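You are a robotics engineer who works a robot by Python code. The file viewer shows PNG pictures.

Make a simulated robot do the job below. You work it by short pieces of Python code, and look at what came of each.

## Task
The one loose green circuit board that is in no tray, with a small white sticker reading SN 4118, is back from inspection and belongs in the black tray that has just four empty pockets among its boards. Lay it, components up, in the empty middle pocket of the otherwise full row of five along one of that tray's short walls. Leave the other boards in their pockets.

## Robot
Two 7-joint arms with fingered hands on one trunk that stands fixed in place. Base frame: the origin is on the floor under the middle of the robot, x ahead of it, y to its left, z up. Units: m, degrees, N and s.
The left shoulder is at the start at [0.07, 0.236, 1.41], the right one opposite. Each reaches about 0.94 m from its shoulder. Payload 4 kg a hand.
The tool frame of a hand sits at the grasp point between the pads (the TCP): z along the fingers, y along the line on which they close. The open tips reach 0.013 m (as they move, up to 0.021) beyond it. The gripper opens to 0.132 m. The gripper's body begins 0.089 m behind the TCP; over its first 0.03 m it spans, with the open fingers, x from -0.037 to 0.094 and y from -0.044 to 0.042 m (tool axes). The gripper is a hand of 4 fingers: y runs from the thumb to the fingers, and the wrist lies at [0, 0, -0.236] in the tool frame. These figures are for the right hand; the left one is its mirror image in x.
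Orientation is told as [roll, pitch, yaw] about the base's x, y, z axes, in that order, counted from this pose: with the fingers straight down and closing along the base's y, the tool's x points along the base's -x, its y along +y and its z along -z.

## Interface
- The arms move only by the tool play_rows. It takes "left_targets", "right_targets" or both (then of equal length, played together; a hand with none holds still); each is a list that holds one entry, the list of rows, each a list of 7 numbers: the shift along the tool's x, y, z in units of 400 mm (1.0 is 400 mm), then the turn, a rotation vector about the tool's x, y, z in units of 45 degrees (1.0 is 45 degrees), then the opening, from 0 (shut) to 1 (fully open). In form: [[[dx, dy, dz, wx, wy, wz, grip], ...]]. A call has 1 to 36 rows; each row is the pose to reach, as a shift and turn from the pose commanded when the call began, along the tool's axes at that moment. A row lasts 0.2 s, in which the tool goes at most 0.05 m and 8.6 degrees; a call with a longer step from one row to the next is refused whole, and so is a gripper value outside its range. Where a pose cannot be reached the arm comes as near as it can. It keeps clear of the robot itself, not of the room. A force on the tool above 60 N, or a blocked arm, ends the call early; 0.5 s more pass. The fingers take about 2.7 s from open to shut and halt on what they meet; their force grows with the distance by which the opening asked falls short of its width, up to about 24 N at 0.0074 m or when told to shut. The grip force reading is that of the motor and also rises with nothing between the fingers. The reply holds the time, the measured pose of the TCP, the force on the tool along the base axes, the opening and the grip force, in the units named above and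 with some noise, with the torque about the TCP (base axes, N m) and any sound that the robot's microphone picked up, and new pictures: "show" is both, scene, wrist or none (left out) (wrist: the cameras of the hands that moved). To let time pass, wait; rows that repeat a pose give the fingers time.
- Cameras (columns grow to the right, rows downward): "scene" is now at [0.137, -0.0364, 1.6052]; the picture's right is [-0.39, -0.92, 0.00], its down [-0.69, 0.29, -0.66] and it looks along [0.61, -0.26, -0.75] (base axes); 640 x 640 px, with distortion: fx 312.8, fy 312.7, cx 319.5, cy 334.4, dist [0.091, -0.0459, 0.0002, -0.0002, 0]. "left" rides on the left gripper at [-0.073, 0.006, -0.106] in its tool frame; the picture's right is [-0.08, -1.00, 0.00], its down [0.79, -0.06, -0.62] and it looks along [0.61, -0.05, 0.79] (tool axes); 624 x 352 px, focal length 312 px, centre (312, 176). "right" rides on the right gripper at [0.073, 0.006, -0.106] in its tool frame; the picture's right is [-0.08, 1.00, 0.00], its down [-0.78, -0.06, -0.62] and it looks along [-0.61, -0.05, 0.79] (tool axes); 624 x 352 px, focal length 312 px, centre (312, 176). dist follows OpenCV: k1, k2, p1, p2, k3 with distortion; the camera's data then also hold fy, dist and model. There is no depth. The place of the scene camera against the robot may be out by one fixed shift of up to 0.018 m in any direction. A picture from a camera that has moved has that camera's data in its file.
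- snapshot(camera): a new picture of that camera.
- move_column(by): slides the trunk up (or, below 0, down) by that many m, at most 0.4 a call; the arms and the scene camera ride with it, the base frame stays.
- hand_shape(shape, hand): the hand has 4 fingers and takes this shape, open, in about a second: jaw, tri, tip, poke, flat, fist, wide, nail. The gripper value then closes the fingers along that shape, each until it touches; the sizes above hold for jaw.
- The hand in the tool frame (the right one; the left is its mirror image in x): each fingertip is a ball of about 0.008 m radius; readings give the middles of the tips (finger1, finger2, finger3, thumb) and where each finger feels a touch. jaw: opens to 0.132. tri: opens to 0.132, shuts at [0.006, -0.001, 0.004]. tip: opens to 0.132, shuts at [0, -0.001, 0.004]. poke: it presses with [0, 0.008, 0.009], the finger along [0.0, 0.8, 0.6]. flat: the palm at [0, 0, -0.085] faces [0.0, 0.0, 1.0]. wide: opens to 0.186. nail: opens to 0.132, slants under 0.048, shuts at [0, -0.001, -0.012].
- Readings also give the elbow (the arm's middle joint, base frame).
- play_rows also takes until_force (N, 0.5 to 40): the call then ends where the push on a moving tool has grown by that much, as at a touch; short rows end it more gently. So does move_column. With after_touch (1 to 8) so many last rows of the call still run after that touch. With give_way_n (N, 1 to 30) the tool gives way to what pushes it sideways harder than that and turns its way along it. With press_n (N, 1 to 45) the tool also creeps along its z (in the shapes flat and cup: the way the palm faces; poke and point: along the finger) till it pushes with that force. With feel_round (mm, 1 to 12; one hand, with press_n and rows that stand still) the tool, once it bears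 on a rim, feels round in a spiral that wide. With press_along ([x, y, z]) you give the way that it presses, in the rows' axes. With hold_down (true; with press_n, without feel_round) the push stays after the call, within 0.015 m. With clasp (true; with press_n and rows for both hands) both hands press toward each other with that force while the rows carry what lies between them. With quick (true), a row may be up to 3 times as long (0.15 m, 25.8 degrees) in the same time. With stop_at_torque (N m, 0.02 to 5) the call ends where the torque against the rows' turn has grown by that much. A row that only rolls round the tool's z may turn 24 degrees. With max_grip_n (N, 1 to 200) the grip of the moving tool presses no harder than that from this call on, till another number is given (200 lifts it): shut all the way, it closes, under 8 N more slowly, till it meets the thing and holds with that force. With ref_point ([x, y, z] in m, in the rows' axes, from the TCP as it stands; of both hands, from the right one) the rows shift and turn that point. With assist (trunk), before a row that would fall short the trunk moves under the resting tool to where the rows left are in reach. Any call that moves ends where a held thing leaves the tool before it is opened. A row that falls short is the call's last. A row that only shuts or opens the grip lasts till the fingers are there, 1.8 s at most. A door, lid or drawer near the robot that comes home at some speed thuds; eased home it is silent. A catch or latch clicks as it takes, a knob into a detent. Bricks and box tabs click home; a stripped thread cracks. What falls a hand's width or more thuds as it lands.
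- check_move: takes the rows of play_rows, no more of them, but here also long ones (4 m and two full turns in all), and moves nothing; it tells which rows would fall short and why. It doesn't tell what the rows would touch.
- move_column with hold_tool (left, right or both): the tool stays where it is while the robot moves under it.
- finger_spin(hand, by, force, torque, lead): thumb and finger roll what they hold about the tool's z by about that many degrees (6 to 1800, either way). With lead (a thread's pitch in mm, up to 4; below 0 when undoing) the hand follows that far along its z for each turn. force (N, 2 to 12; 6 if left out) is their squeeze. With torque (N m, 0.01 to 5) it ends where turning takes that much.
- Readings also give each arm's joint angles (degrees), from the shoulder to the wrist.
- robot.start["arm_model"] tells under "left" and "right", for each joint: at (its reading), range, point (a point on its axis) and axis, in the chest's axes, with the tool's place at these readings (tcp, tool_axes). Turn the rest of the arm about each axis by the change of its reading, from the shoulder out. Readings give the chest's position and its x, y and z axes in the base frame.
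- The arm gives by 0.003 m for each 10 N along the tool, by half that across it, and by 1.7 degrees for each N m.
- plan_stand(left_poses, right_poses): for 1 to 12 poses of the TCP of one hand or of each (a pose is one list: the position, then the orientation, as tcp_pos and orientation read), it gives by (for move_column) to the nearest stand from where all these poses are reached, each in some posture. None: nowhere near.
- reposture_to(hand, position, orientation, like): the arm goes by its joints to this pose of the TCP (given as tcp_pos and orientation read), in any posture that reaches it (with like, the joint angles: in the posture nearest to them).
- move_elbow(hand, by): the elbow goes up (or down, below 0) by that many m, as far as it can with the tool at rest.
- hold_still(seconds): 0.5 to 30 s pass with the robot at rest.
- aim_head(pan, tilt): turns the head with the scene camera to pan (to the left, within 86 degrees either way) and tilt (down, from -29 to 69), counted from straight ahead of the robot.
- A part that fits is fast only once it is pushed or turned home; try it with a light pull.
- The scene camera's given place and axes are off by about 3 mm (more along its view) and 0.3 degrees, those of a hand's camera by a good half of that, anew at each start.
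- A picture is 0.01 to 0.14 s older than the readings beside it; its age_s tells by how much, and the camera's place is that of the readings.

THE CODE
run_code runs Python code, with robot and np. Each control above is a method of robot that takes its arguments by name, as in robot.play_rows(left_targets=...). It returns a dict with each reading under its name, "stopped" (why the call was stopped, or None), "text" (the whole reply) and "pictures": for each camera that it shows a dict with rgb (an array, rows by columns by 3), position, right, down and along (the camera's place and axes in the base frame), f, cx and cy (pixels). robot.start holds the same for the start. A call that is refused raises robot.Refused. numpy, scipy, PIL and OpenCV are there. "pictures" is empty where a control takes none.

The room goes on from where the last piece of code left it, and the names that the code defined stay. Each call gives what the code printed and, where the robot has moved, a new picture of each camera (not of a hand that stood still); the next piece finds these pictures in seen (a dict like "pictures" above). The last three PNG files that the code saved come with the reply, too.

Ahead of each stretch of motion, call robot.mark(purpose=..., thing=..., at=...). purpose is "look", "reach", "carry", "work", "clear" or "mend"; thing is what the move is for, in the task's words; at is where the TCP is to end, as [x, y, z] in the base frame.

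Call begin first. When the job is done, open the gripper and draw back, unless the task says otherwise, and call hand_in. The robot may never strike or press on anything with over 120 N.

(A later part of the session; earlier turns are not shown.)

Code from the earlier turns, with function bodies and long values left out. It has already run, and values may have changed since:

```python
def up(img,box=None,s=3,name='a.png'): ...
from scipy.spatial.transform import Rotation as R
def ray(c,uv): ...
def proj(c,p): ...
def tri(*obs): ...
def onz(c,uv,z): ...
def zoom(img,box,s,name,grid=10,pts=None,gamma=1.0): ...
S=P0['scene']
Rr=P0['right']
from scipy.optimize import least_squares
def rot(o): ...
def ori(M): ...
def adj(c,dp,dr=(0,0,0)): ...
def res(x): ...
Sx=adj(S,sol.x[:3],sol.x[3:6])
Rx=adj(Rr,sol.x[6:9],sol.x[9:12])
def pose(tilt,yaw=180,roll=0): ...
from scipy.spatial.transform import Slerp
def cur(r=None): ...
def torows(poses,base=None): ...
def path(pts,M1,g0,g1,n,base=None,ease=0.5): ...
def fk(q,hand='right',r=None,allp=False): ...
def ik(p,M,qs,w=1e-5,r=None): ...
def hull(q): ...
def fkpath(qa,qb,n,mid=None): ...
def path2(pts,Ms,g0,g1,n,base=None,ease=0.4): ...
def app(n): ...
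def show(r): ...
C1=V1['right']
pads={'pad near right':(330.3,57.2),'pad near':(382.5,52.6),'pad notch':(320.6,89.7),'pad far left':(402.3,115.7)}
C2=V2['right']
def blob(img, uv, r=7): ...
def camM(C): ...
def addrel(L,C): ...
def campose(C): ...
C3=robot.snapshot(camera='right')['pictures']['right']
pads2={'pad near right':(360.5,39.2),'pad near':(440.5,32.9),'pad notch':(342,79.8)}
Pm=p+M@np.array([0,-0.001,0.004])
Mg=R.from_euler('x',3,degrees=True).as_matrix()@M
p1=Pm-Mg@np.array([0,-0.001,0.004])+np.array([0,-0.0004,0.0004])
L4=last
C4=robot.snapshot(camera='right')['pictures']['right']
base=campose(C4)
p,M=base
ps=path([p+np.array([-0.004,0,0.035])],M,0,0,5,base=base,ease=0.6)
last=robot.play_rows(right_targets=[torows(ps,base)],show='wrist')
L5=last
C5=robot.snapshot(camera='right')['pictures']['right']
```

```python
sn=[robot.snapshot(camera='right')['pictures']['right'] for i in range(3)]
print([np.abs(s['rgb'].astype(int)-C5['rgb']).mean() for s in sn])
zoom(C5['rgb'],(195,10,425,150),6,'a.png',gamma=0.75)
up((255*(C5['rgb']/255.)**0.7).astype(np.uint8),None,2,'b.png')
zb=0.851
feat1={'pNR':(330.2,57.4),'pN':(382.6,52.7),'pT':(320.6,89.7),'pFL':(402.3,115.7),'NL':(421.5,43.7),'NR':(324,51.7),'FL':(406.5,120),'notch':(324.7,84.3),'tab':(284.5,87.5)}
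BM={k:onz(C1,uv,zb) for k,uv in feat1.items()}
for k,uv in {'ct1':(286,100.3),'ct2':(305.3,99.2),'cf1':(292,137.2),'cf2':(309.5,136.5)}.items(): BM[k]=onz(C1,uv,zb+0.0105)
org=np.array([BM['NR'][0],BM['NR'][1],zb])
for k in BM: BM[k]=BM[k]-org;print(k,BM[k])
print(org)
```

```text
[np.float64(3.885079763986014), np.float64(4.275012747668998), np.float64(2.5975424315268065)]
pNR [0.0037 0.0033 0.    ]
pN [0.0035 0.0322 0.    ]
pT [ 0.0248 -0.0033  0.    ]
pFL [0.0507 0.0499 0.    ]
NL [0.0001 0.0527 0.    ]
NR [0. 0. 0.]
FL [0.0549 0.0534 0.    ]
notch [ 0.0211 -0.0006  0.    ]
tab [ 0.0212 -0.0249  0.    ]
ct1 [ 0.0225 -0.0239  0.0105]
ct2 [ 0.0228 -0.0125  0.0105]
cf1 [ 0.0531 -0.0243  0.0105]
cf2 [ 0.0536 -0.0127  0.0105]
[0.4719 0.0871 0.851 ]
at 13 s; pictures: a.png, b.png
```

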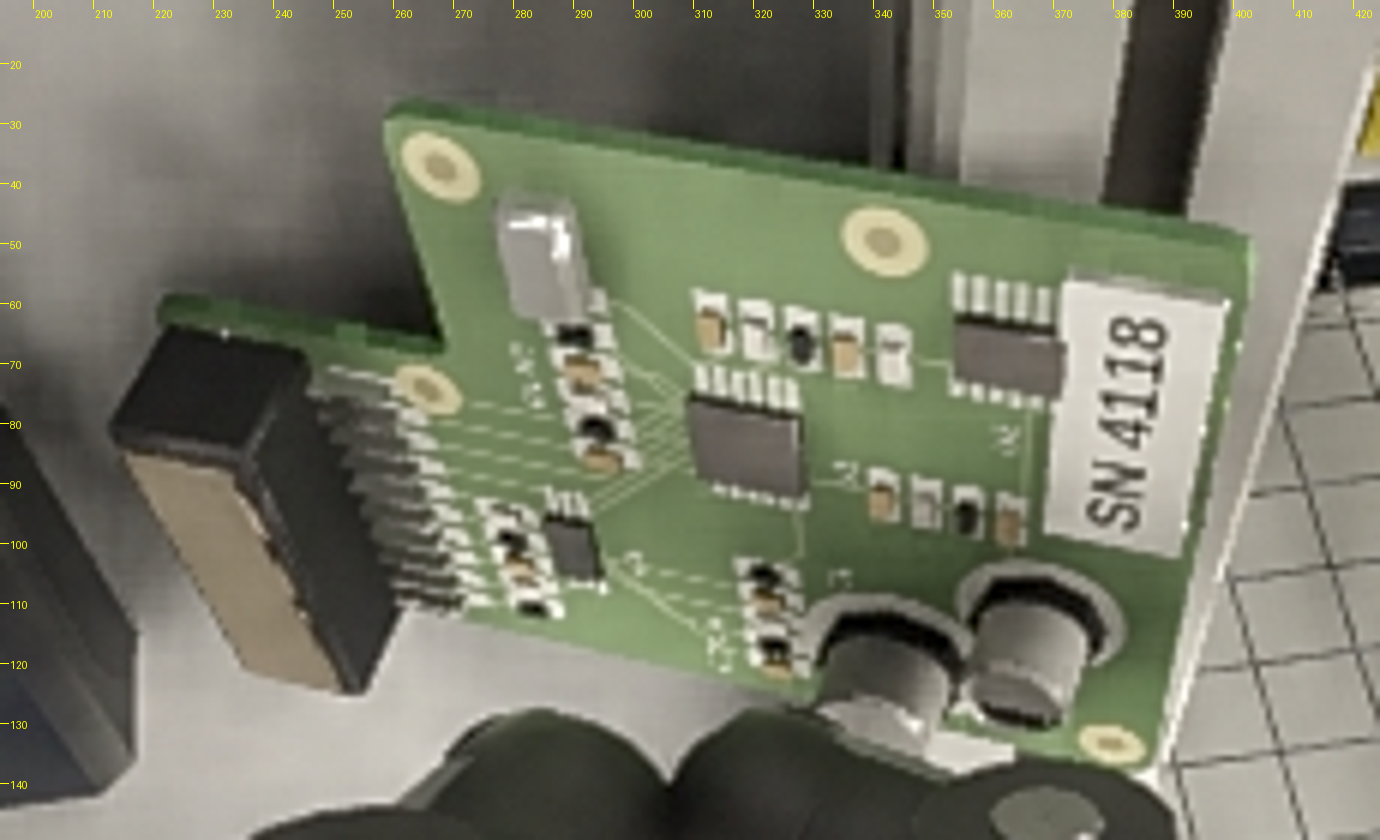

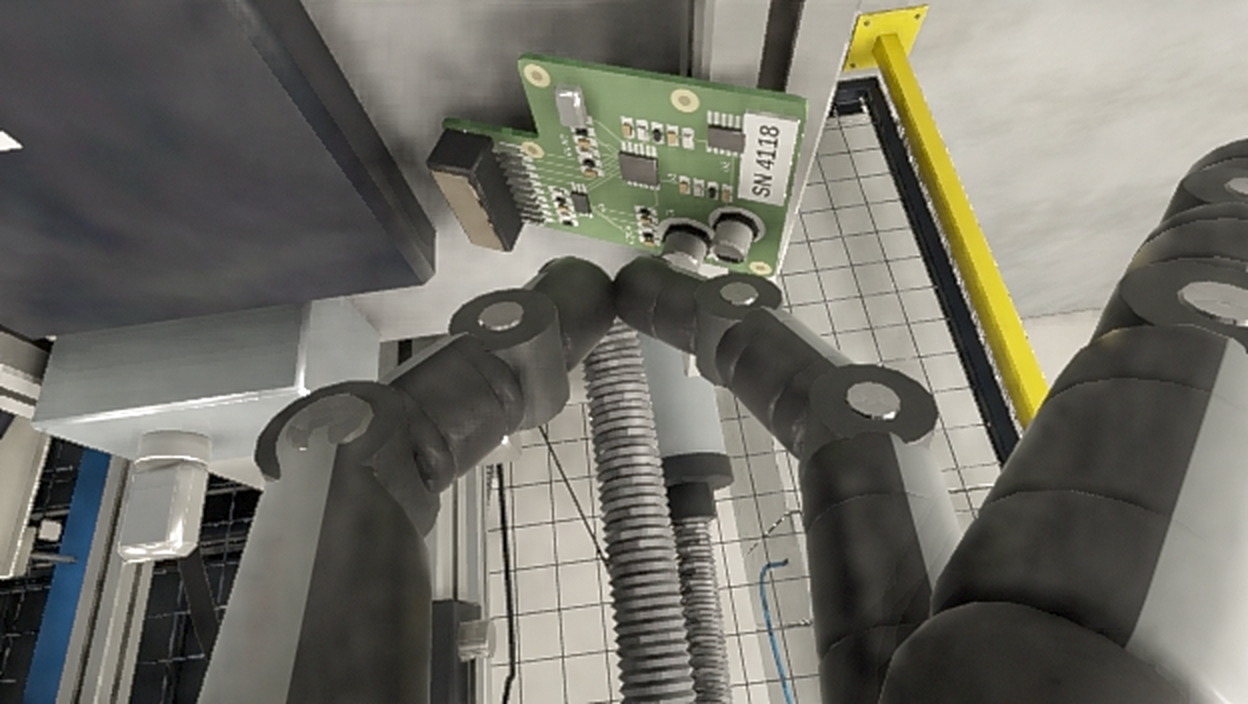

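```python
def pnp(C,obs,x0):
    ks=list(obs)
    def f(x):
        Mx=R.from_rotvec(x[3:]).as_matrix()
        return (proj(C,[x[:3]+Mx@BM[k] for k in ks])-np.array([obs[k] for k in ks])).ravel()
    s=least_squares(f,x0,loss='soft_l1',x_scale=[.01]*3+[.1]*3)
    return s.x[:3],R.from_rotvec(s.x[3:]).as_matrix(),s.fun.reshape(-1,2)
o5={'pNR':(268,37.3),'pN':(342,49.7),'pT':(265.7,74.3),'pFL':(379.8,133.3),'NL':(403.5,50.5),'NR':(258,29.3),'notch':(268.5,68.7),'tab':(220.3,61.5),'ct1':(212.3,82),'ct2':(235,85.7),'cf2':(255,125.3)}
t5,M5,e=pnp(C5,o5,np.r_[org,0.3,0,0]);print(t5,R.from_matrix(M5).as_euler('xyz',degrees=True),e.round(1))
for k in BM: print(k,t5+M5@BM[k])
o4={'pNR':(363.3,75.8),'pN':(450.5,78.2),'pT':(342.6,112),'NR':(353.5,68.5),'notch':(349.7,106.5),'tab':(288.5,105.7),'ct1':(288,129.5),'ct2':(317.5,129.3),'cf2':(318.5,165.3)}
t4,M4,e=pnp(C4,o4,np.r_[org,0.,0,0]);print(t4,R.from_matrix(M4).as_euler('xyz',degrees=True),e.round(1))
p,M=campose(C4)
for nm,t in(('f2',[-0.0007, 0.0095, 0.005]),('th',[0.0003, -0.0153, 0.003]),('tf',[0.0002, 0.0031, 0.0049]),('tt',[0.0004, -0.0083, 0.0063])): print(nm,M4.T@(p+M@np.array(t)-t4))
# black box corners
print('box top far-left',tri((C1,(232,129.5)),(C2,(220,118.5)),(C5,(208,141.5))))
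print('box bottom far-left',tri((C1,(238,117)),(C2,(226.5,95)),(C5,(217.5,115))))
zoom(C1['rgb'],(150,0,340,200),5,'a.png',gamma=0.6)
zoom(C2['rgb'],(100,0,340,200),5,'b.png',gamma=0.6)
```

```text
[0.4713 0.0552 0.8356] [25.1652 -0.9219  2.2782] [[ 0.1  0.5]
 [ 0.5 -0.3]
 [-0.1  0.4]
 [ 0.3 -0.6]
 [-1.   0.4]
 [-0.5 -1.1]
 [ 0.8  1. ]
 [-0.9 -1.1]
 [ 0.1 -1. ]
 [ 0.7  0.5]
 [-0.1  1. ]]
pNR [0.4749 0.0583 0.8371]
pN [0.4734 0.0844 0.8494]
pT [0.4962 0.0532 0.8347]
pFL [0.5198 0.1023 0.8577]
NL [0.4691 0.1028 0.858 ]
NR [0.4713 0.0552 0.8356]
FL [0.5238 0.1056 0.8592]
notch [0.4924 0.0555 0.8357]
tab [0.4935 0.0335 0.8254]
ct1 [0.4948 0.03   0.8353]
ct2 [0.4946 0.0403 0.8402]
cf1 [0.5253 0.0309 0.8357]
cf2 [0.5253 0.0414 0.8406]
[0.4719 0.0878 0.8532] [11.4292  0.0667 -0.5406] [[-0.1  0.5]
 [-0.1 -0.2]
 [-0.5  0.1]
 [ 0.8 -0.3]
 [-0.5  0.3]
 [-0.3 -0.8]
 [ 0.3 -0.4]
 [-0.3  1.3]
 [ 1.  -0. ]]
f2 [ 0.0355 -0.0067  0.0122]
th [ 0.034  -0.0312  0.0164]
tf [ 0.0348 -0.0131  0.0126]
tt [ 0.0354 -0.0246  0.0126]
box top far-left (array([0.5321, 0.0161, 0.8418]), [0.0013423339325354519, 0.00034468601004979593, 0.0016639835422998643])
box bottom far-left (array([0.5405, 0.0163, 0.8189]), [0.0004961508993318654, 0.0006793213488067835, 0.00026424037001300304])
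at 13 s; pictures: a.png, b.png
```

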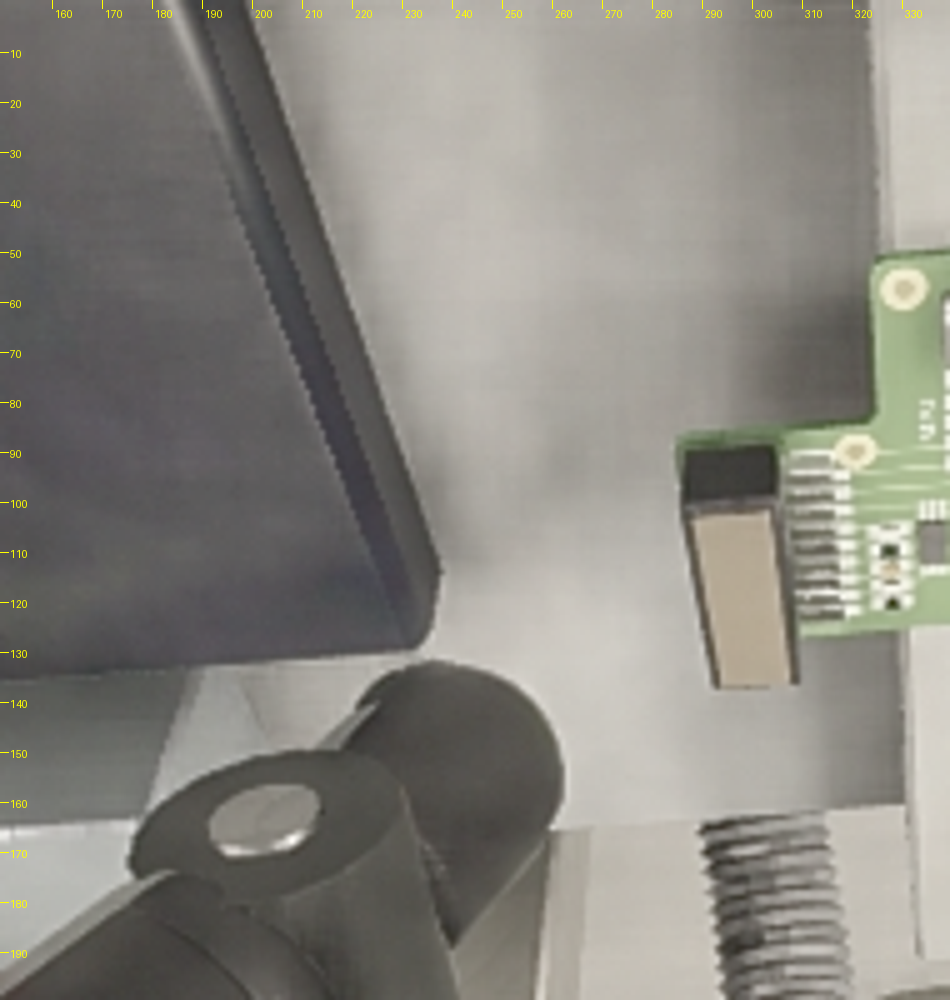

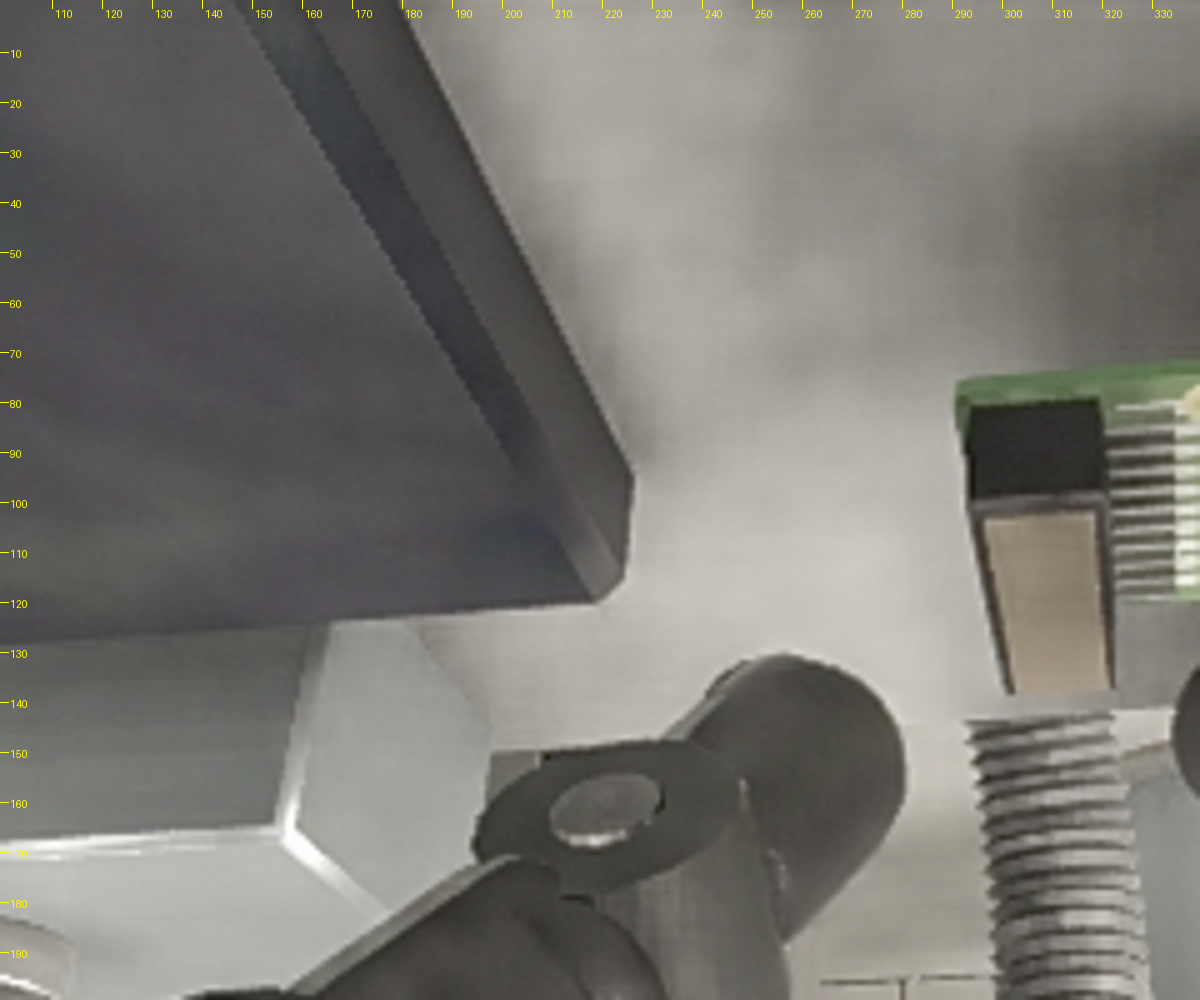

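```python
def totool(C,uv,x):
    p,M=campose(C);o,d=ray(C,uv);o=M.T@(o-p);d=M.T@d
    return o+d*(x-o[0])/d[0]
for nm,C,th,fi in(('132',Rr,[(111,171),(101,231)],None),('40',C1,[(203,164),(113,226)],[(425,146),(494,207)]),('24',C2,[(221,161),(130,220)],[(402,146),(472,204)]),('0',C5,[(250,157),(165,211)],[(369,146),(436,199)])):
    print(nm,'thumb',[totool(C,uv,x) for uv,x in zip(th,(.0115,.013))],'finger',fi and [totool(C,uv,x) for uv,x in zip(fi,(.010,.0115))])
print('132 f1',[totool(Rr,uv,x) for uv,x in zip([(540,83),(570,142)],(.033,.0345))])
# box top: far edge and left edge
for z in(0.836,0.840,0.844):
    print(z,'C1',[onz(C1,uv,z)[:2] for uv in[(186,0),(227,125),(150,135.5)]],'C2',[onz(C2,uv,z)[:2] for uv in[(146.5,0),(215,119),(100,128)]],'C5',[onz(C5,uv,z)[:2] for uv in[(112,0),(204,141),(60,165)]])
for z in(0.818,0.821,0.824):
    print(z,'C1',[onz(C1,uv,z)[:2] for uv in[(199,0),(238,114)]],'C2',[onz(C2,uv,z)[:2] for uv in[(180,0),(226.5,95)]],'C5',[onz(C5,uv,z)[:2] for uv in[(149,0),(217.5,115)]])
print('creep',[np.round(blob(c['rgb'],(450,78),10),2) for c in(L4['pictures']['right'],C4)])
zoom(L4['pictures']['right']['rgb'],(220,30,560,220),4,'a.png',gamma=0.7)
zoom(L5['pictures']['right']['rgb'],(180,0,560,220),3,'b.png',gamma=0.7)
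```

```text
132 thumb [array([ 0.0115, -0.0695, -0.0172]), array([ 0.013 , -0.0556, -0.0476])] finger None
40 thumb [array([ 0.0115, -0.0364, -0.0164]), array([ 0.013 , -0.0531, -0.046 ])] finger [array([ 0.01  ,  0.0421, -0.0118]), array([ 0.0115,  0.0506, -0.0452])]
24 thumb [array([ 0.0115, -0.0302, -0.0153]), array([ 0.013 , -0.0492, -0.044 ])] finger [array([ 0.01  ,  0.0342, -0.0109]), array([ 0.0115,  0.0455, -0.0436])]
0 thumb [array([ 0.0115, -0.0201, -0.0139]), array([ 0.013 , -0.0402, -0.0411])] finger [array([ 0.01  ,  0.0227, -0.0095]), array([ 0.0115,  0.0367, -0.0408])]
132 f1 [array([ 0.033 ,  0.0703, -0.0172]), array([ 0.0345,  0.0573, -0.0503])]
0.836 C1 [array([0.4453, 0.0171]), array([0.5328, 0.0128]), array([ 0.5377, -0.0485])] C2 [array([0.4642, 0.0119]), array([0.5406, 0.01  ]), array([ 0.5416, -0.0612])] C5 [array([0.4535, 0.0128]), array([0.5395, 0.0092]), array([ 0.5442, -0.0775])]
0.84 C1 [array([0.4437, 0.0186]), array([0.5293, 0.0144]), array([ 0.534 , -0.0454])] C2 [array([0.4614, 0.0142]), array([0.535 , 0.0124]), array([ 0.536 , -0.0561])] C5 [array([0.4509, 0.0151]), array([0.5335, 0.0116]), array([ 0.5379, -0.0715])]
0.844 C1 [array([0.4422, 0.0202]), array([0.5257, 0.0161]), array([ 0.5303, -0.0423])] C2 [array([0.4587, 0.0165]), array([0.5294, 0.0148]), array([ 0.5303, -0.0511])] C5 [array([0.4483, 0.0174]), array([0.5274, 0.0141]), array([ 0.5317, -0.0655])]
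0.818 C1 [array([0.4529, 0.0175]), array([0.5383, 0.0173])] C2 [array([0.478 , 0.0155]), array([0.5418, 0.0152])] C5 [array([0.467 , 0.0155]), array([0.5413, 0.0162])]
0.821 C1 [array([0.4517, 0.0185]), array([0.5358, 0.0184])] C2 [array([0.4759, 0.0169]), array([0.5382, 0.0166])] C5 [array([0.465 , 0.0169]), array([0.5374, 0.0175])]
0.824 C1 [array([0.4505, 0.0196]), array([0.5333, 0.0194])] C2 [array([0.4738, 0.0183]), array([0.5345, 0.018 ])] C5 [array([0.463 , 0.0182]), array([0.5335, 0.0189])]
creep [array([450.78,  78.42]), array([450.67,  78.38])]
at 13 s; pictures: a.png, b.png
```

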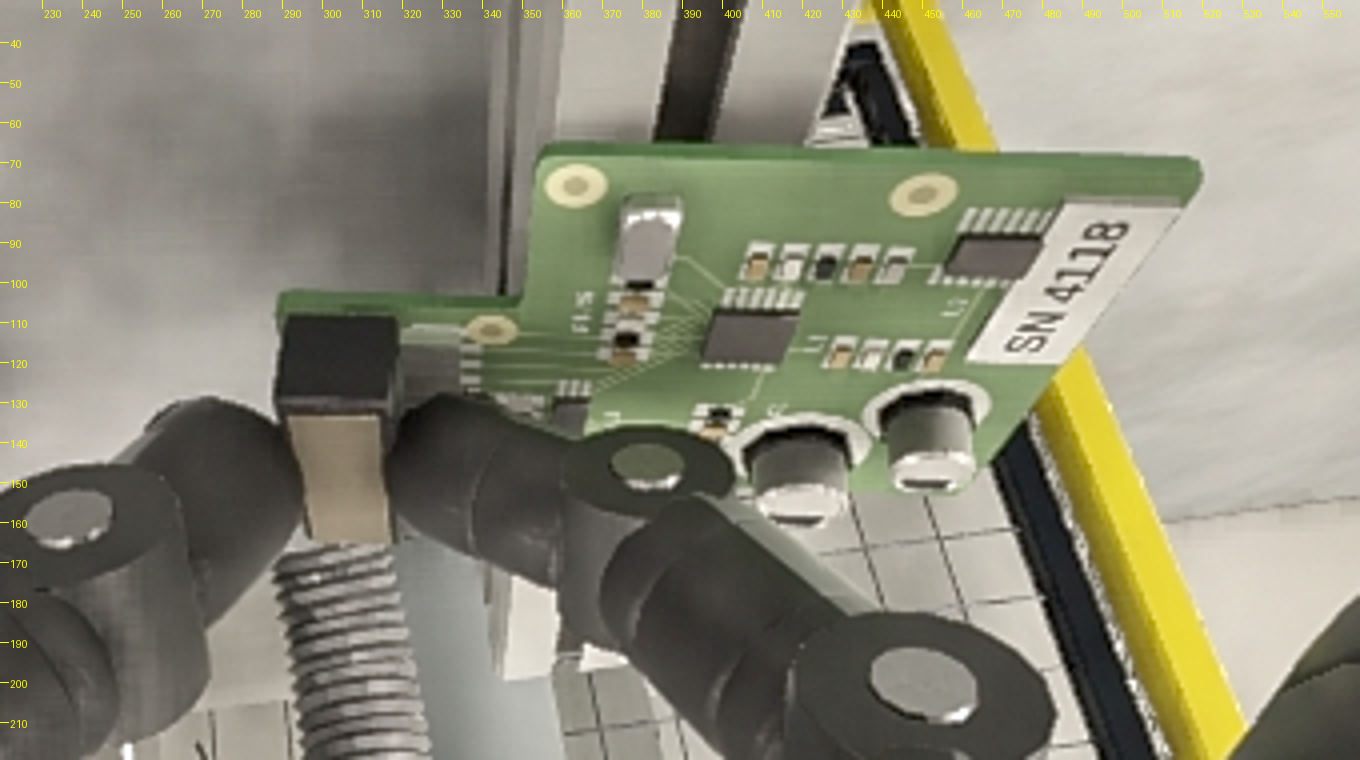

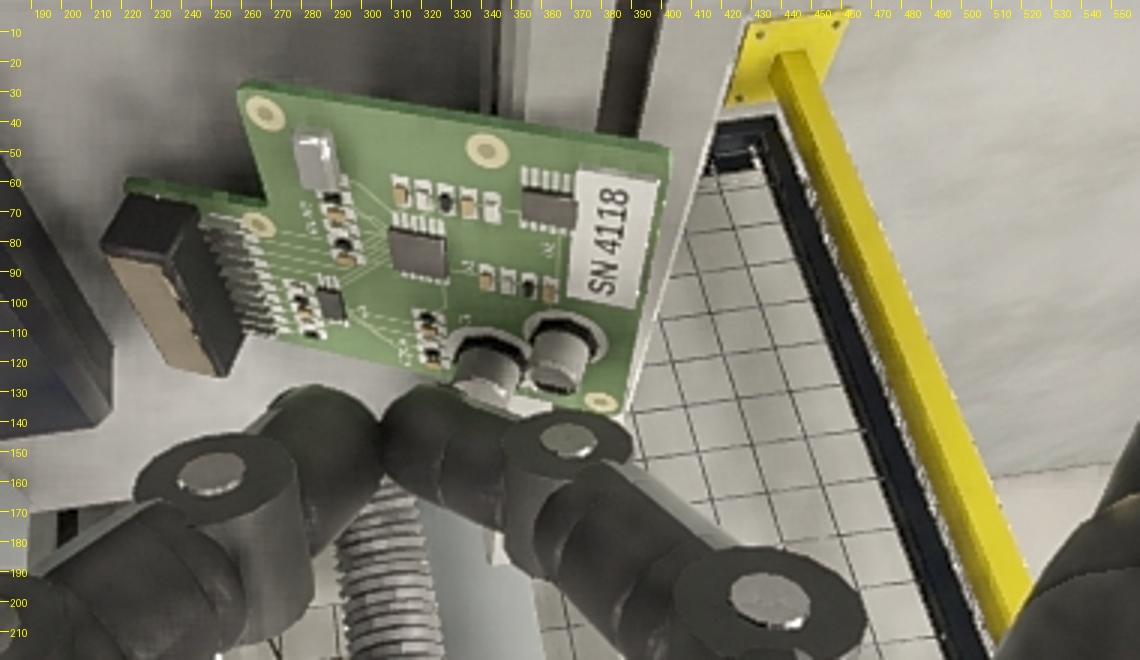

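```python
zoom(C1['rgb'],(60,120,420,352),4,'a.png',gamma=0.7,grid=20)
zoom(Rr['rgb'],(340,0,500,210),6,'b.png',gamma=0.7)
zoom(S['rgb'],(160,300,330,530),5,'c.png',gamma=0.7)
```

```text
at 13 s; pictures: a.png, b.png, c.png
```

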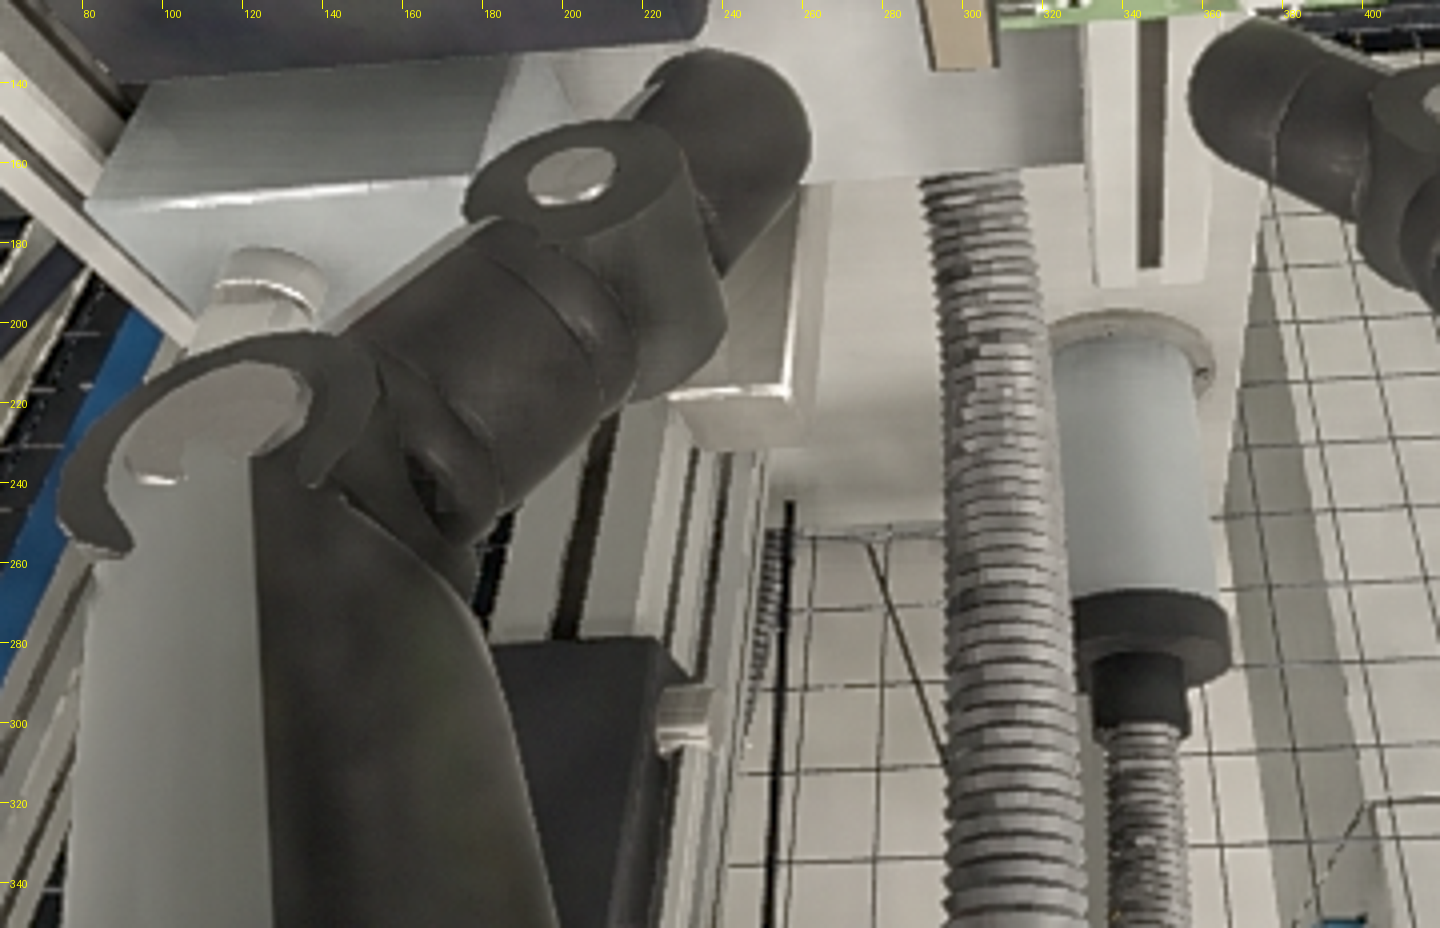

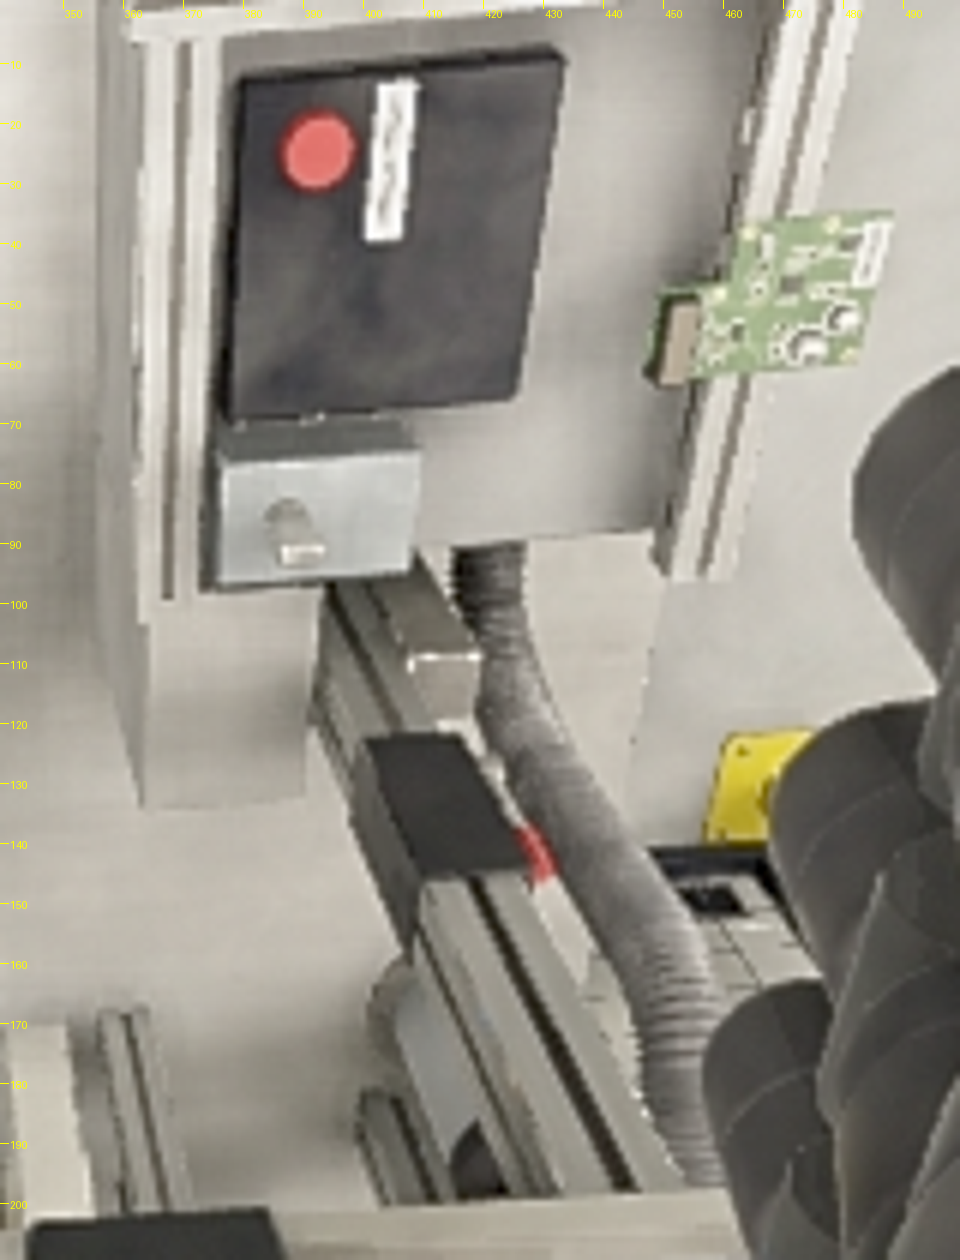

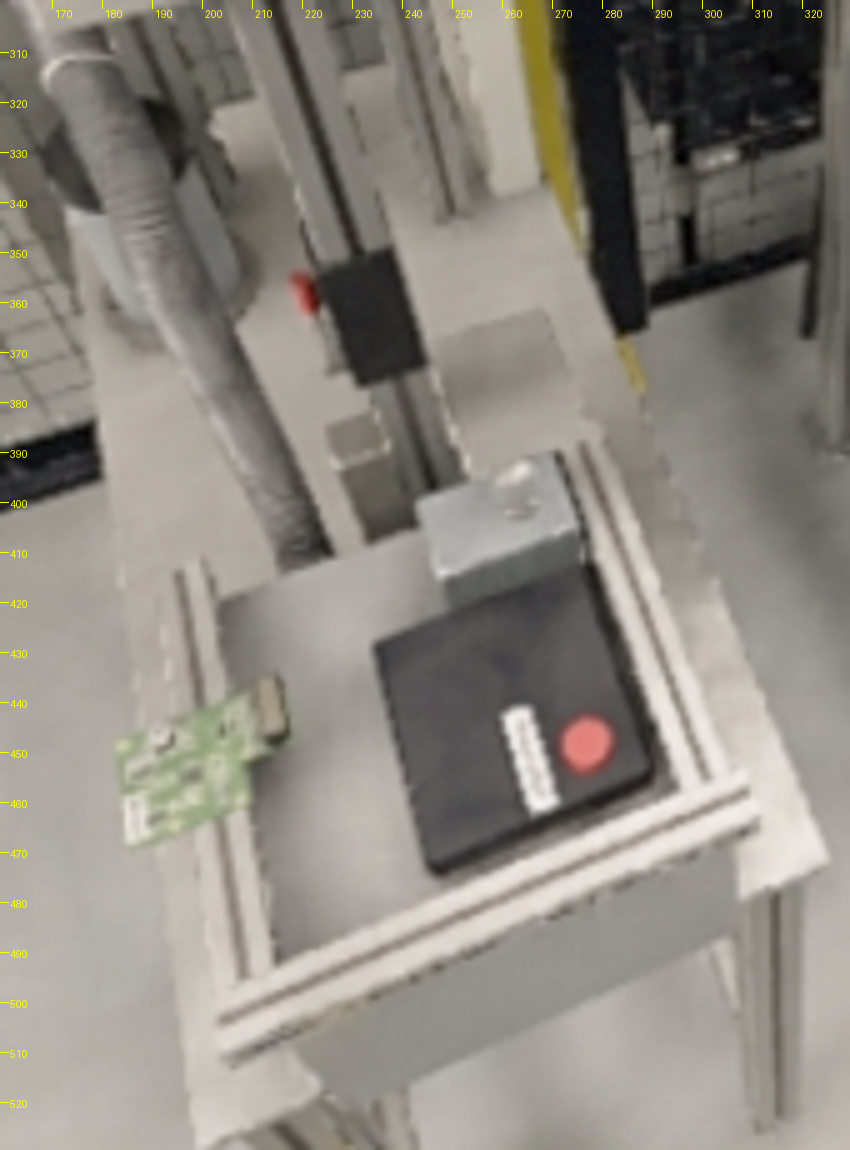

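```python
print('bracket near-left top',tri((C1,(256.5,217)),(Rx,(419,109)),(Sx,(227.5,392.5))))
print('bracket near-right top',tri((C1,(227,218.5)),(Rx,(408,109.5)),(Sx,(237.5,389.5))))
print('metal box near-left top',tri((C1,(177,163)),(Rx,(409,74.7)),(Sx,(247,414.5))))
print('rail end',tri((C1,(347,188)),(Rx,(456.5,95.5)),(Sx,(195.5,413))))
print('carriage',tri((C1,(223,279)),(Rx,(416.5,122)),(Sx,(231,376.5))))
print('plate far edge',onz(C1,(300,163),0.822),onz(Rx,(430,89),0.822))
print('front rail inner',onz(Sx,(215,493),0.85),onz(Sx,(260,474),0.85),onz(Rx,(410,4),0.85))
print('box near',onz(Rx,(433,9),0.843),onz(Sx,(245.5,472),0.843))
# hose: intersect C1 centre-line rays with the surface of rays from the start hand picture
hR=np.array([(421,92),(423,110),(429,128),(440,146),(450,162),(453,185)],float)
hs=np.array([np.interp(np.linspace(0,5,200),range(6),hR[:,i]) for i in(0,1)]).T
for uv in[(302,165),(307,200),(309,240),(311,280),(314,340)]:
    b=min((tri((C1,uv),(Rx,h)) for h in hs),key=lambda t:t[1][0]);print('hose',b)
base=campose(C5)
for yaw in(90,-90):
  for lean in(0,10,20):
    M=pose(0,yaw,lean)
    a=path([(0.505,0.05,0.90)],M,0,0.35,14,base=base)
    a+=[(np.array([0.51,0.038,0.839]),M,.35),(np.array([0.51,0.07,0.865]),pose(0,yaw,lean-25),0),(np.array([0.51,0.07,0.90]),pose(0,yaw,lean-25),0)]
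    a+=path([(0.495,0.10,0.89)],pose(28,0),0,0.35,14,base=a[-1][:2])
    print(yaw,lean,robot.check_move(right_targets=[torows(a,base)])['text'].split('\n')[0])
```

```text
bracket near-left top (array([0.6321, 0.0156, 0.8568]), [0.0007028857967278164, 0.001029982065996582, 0.0011658988937442458])
bracket near-right top (array([ 0.63  , -0.0115,  0.8582]), [0.0012555321239691348, 0.0015233941837605488, 0.0015244622573107537])
metal box near-left top (array([ 0.5415, -0.0195,  0.8647]), [0.0024944907935578204, 0.0013352958996541858, 0.002989512994069781])
rail end (array([0.6092, 0.1035, 0.8468]), [0.002145144944347028, 0.0009347407271881158, 0.0012687959099009875])
carriage (array([ 0.6342, -0.0069,  0.9157]), [0.002449711397670805, 0.0014034885030541708, 0.0010632815191693541])
plate far edge [0.5981 0.0601 0.822 ] [0.5992 0.0473 0.822 ]
front rail inner [0.3972 0.0907 0.85  ] [ 0.3963 -0.009   0.85  ] [ 0.4025 -0.0306  0.85  ]
box near [0.4167 0.0194 0.843 ] [0.4161 0.0207 0.843 ]
hose (array([0.67  , 0.0547, 0.7642]), [0.00012897525670294593, 0.00012897525670287316])
hose (array([0.6947, 0.0581, 0.7992]), [3.4550231442586544e-05, 3.455023144263957e-05])
hose (array([0.7049, 0.0588, 0.8473]), [0.00022913554794261998, 0.00022913554794267866])
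hose (array([0.7068, 0.0602, 0.8929]), [4.819739017505039e-05, 4.819739017506973e-05])
hose (array([0.7084, 0.0618, 0.95  ]), [0.00010278300992435104, 0.00010278300992438728])
90 0 right hand would fall short: row 16, 17, 18, 19, 20, 21 (row 16: joint 2 at its end (1 is at the shoulder); short by 0.02 m and 13.0 degrees; another posture of the arm reaches the last pose; with assist the robot looks for a place from which the rows are in reach)
90 10 right hand would fall short: row 16, 17 (row 16: the arm would meet the robot's body; short by 0.006 m and 4.0 degrees; another posture of the arm reaches the last pose; with assist the robot looks for a place from which the rows are in reach)
90 20 every row is in reach
-90 0 right hand would fall short: row 16, 17, 18, 19, 20, 21, 22, 23, 24 (row 16: the arm would meet the robot's body; short by 0.02 m and 13.0 degrees; another posture of the arm reaches the last pose; with assist the robot looks for a place from which the rows are in reach)
-90 10 right hand would fall short: row 16, 17, 18, 19 (row 16: joint 2 at its end (1 is at the shoulder); short by 0.005 m and 3.0 degrees; another posture of the arm reaches the last pose; with assist the robot looks for a place from which the rows are in reach)
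-90 20 every row is in reach
at 13 s; pictures: scene
```

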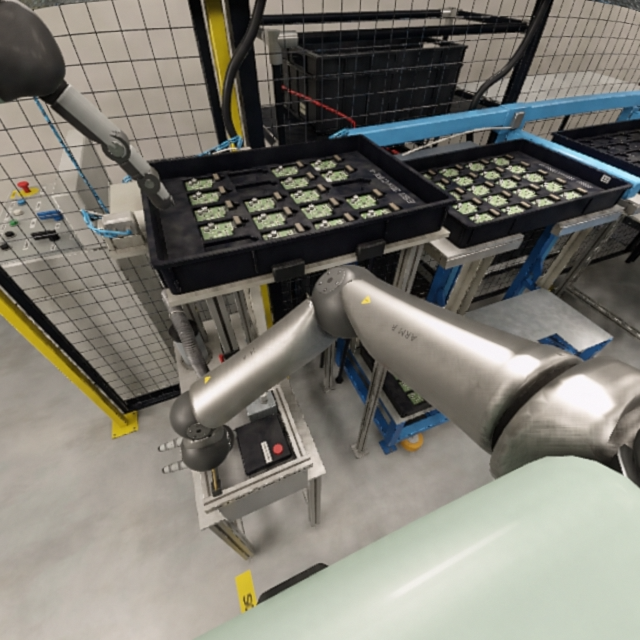

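```python
base=campose(C5)
M8=R.from_euler('z',2.3,degrees=True).as_matrix()@pose(0,-90,19)
cpt=t5+M5@np.array([0.038,-0.0155,0.0072]);g8=cpt-M8@np.array([0,-0.0005,0.0042]);print(cpt,g8)
pre8=g8-0.028*M8[:,2]
p0,M0=base
n=16;sl=Slerp([0,1],R.from_matrix([M0,M8]));ps=[]
ctrl=np.array([p0,p0+[-0.015,0,0.035],pre8+[-0.02,0.0,0.04],pre8])
for i in range(1,n+1):
    t=i/n;s=0.55*t+0.45*(3*t*t-2*t**3);s=min(s,1)
    b=np.array([(1-t)**3,3*t*(1-t)**2,3*t*t*(1-t),t**3])
    ps.append((b@ctrl,sl(s).as_matrix(),0.335*min(1,t*1.3)))
for p,M,g in ps:
    w=g*0.132
    print(p.round(3),'tips',[(p+M@np.array(t)).round(3) for t in([0,w/2+.0075,.005],[0,-w/2-.0095,.0035],[.023,.102,-.012],[-.023,.102,-.012])])
rows=torows(ps,base);t=robot.check_move(right_targets=[rows])['text'];print(t)
q=np.array(last['right_joint angles'])
for p,M,g in ps[1::2]: q,e=ik(p,M,q,1e-4,r=last);print(q.round(0),round(e,4))
```

```text
[0.5099 0.0396 0.8362] [0.5105 0.0383 0.8401]
[0.501 0.067 0.88 ] tips [array([0.504, 0.077, 0.877]), array([0.502, 0.056, 0.876]), array([0.481, 0.17 , 0.891]), array([0.522, 0.165, 0.912])]
[0.499 0.066 0.886] tips [array([0.503, 0.077, 0.882]), array([0.499, 0.053, 0.881]), array([0.486, 0.169, 0.9  ]), array([0.528, 0.162, 0.919])]
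[0.497 0.064 0.89 ] tips [array([0.502, 0.077, 0.887]), array([0.496, 0.05 , 0.884]), array([0.493, 0.168, 0.908]), array([0.535, 0.156, 0.925])]
[0.496 0.061 0.893] tips [array([0.502, 0.076, 0.891]), array([0.492, 0.046, 0.887]), array([0.502, 0.164, 0.915]), array([0.543, 0.149, 0.929])]
[0.495 0.059 0.896] tips [array([0.503, 0.074, 0.894]), array([0.489, 0.042, 0.889]), array([0.512, 0.159, 0.921]), array([0.552, 0.139, 0.933])]
[0.494 0.055 0.898] tips [array([0.505, 0.071, 0.897]), array([0.485, 0.039, 0.89 ]), array([0.523, 0.153, 0.926]), array([0.561, 0.128, 0.934])]
[0.494 0.052 0.899] tips [array([0.507, 0.068, 0.898]), array([0.482, 0.035, 0.891]), array([0.534, 0.144, 0.929]), array([0.57 , 0.116, 0.934])]
[0.494 0.048 0.899] tips [array([0.51 , 0.064, 0.898]), array([0.479, 0.032, 0.89 ]), array([0.546, 0.135, 0.93 ]), array([0.578, 0.102, 0.932])]
[0.495 0.045 0.898] tips [array([0.514, 0.06 , 0.897]), array([0.476, 0.029, 0.889]), array([0.557, 0.124, 0.929]), array([0.586, 0.088, 0.929])]
[0.496 0.041 0.896] tips [array([0.518, 0.055, 0.895]), array([0.473, 0.028, 0.888]), array([0.567, 0.112, 0.927]), array([0.592, 0.073, 0.924])]
[0.497 0.038 0.893] tips [array([0.522, 0.051, 0.892]), array([0.472, 0.026, 0.885]), array([0.577, 0.1  , 0.923]), array([0.598, 0.059, 0.917])]
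[0.499 0.035 0.89 ] tips [array([0.527, 0.046, 0.888]), array([0.47 , 0.026, 0.882]), array([0.586, 0.088, 0.918]), array([0.602, 0.045, 0.909])]
[0.502 0.033 0.885] tips [array([0.53 , 0.041, 0.883]), array([0.471, 0.026, 0.879]), array([0.594, 0.076, 0.911]), array([0.606, 0.033, 0.9  ])]
[0.504 0.031 0.88 ] tips [array([0.533, 0.037, 0.877]), array([0.473, 0.027, 0.875]), array([0.601, 0.066, 0.903]), array([0.609, 0.023, 0.891])]
[0.507 0.03  0.874] tips [array([0.537, 0.034, 0.87 ]), array([0.476, 0.028, 0.87 ]), array([0.607, 0.058, 0.895]), array([0.611, 0.014, 0.881])]
[0.511 0.029 0.867] tips [array([0.54 , 0.032, 0.862]), array([0.479, 0.029, 0.863]), array([0.612, 0.051, 0.885]), array([0.614, 0.008, 0.87 ])]
every row is in reach
right fingertips at the last pose, as now bent (base frame): [[0.612, 0.052, 0.886], [0.517, 0.032, 0.863], [0.614, 0.009, 0.871], [0.501, 0.031, 0.864]]
[  75.    0. -117.   87.  -56.  -38.   93.] 0.0
[  75.    2. -112.   87.  -60.  -34.  101.] 0.0
[  73.    5. -108.   86.  -62.  -30.  109.] 0.0
[  71.    8. -103.   85.  -63.  -26.  117.] 0.0
[ 69.  11. -99.  83. -63. -21. 124.] 0.0
[ 66.  14. -95.  80. -62. -17. 130.] 0.0
[ 64.  16. -92.  78. -60. -14. 135.] 0.0
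[ 61.  16. -90.  74. -58. -11. 137.] 0.0
at 13 s; pictures: scene
```

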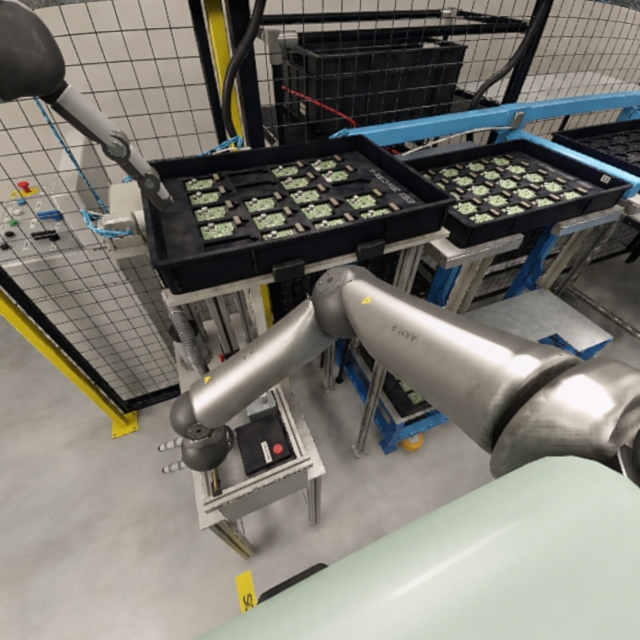

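```python
robot.mark(purpose="mend",thing="slipped circuit board SN 4118: grip its connector by the ends",at=[float(v) for v in g8])
last=robot.play_rows(right_targets=[rows],max_grip_n=10,show='wrist');show(last)
L6=last;addrel(L6,last['pictures']['right']);C6=robot.snapshot(camera='right')['pictures']['right']
print(campose(C6)[0],ori(campose(C6)[1]),pre8,ori(M8))
pp=proj(C6,[t5+M5@BM[k] for k in BM]);print(dict(zip(BM,pp.round(1).tolist())))
zoom(C6['rgb'],(200,0,420,200),6,'a.png',gamma=0.75,pts=pp)
```

```text
t 17.2
stopped None
right_tcp_pos [0.5115, 0.0298, 0.8672]
right_orientation [0.3, 18.6, -87.5]
right_wrist_force [0.0, -0.9, -0.5]
right_wrist_torque [-0.01, 0.02, -0.03]
right_gripper_width 0.0431
right_grip_force 0.1
right_fingertips [[0.0227, 0.1024, -0.0122], [0.0003, 0.0304, 0.0051], [-0.0232, 0.1019, -0.0117], [-0.0002, -0.0309, 0.0042]]
right_joint angles [60.1, 16.2, -87.7, 74.3, -59.9, -13.6, 136.4]
right_elbow [0.3661, -0.3017, 1.24]
chest position [0.0042, 0.0009, 1.4088]
[0.511  0.0304 0.8678] [  0.2764  18.7892 -87.5345] [0.5108 0.0292 0.8666] [  0.   19.  -87.7]
{'pNR': [233.6, 85.8], 'pN': [215.2, 21.9], 'pT': [279.4, 94.9], 'pFL': [327.6, -40.4], 'NL': [189.6, -36.2], 'NR': [227.7, 92.5], 'FL': [338.9, -53.0], 'notch': [271.0, 90.5], 'tab': [278.8, 131.4], 'ct1': [279.6, 141.9], 'ct2': [276.6, 123.4], 'cf1': [339.5, 138.8], 'cf2': [340.1, 119.5]}
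at 17 s; pictures: scene, right, a.png
```

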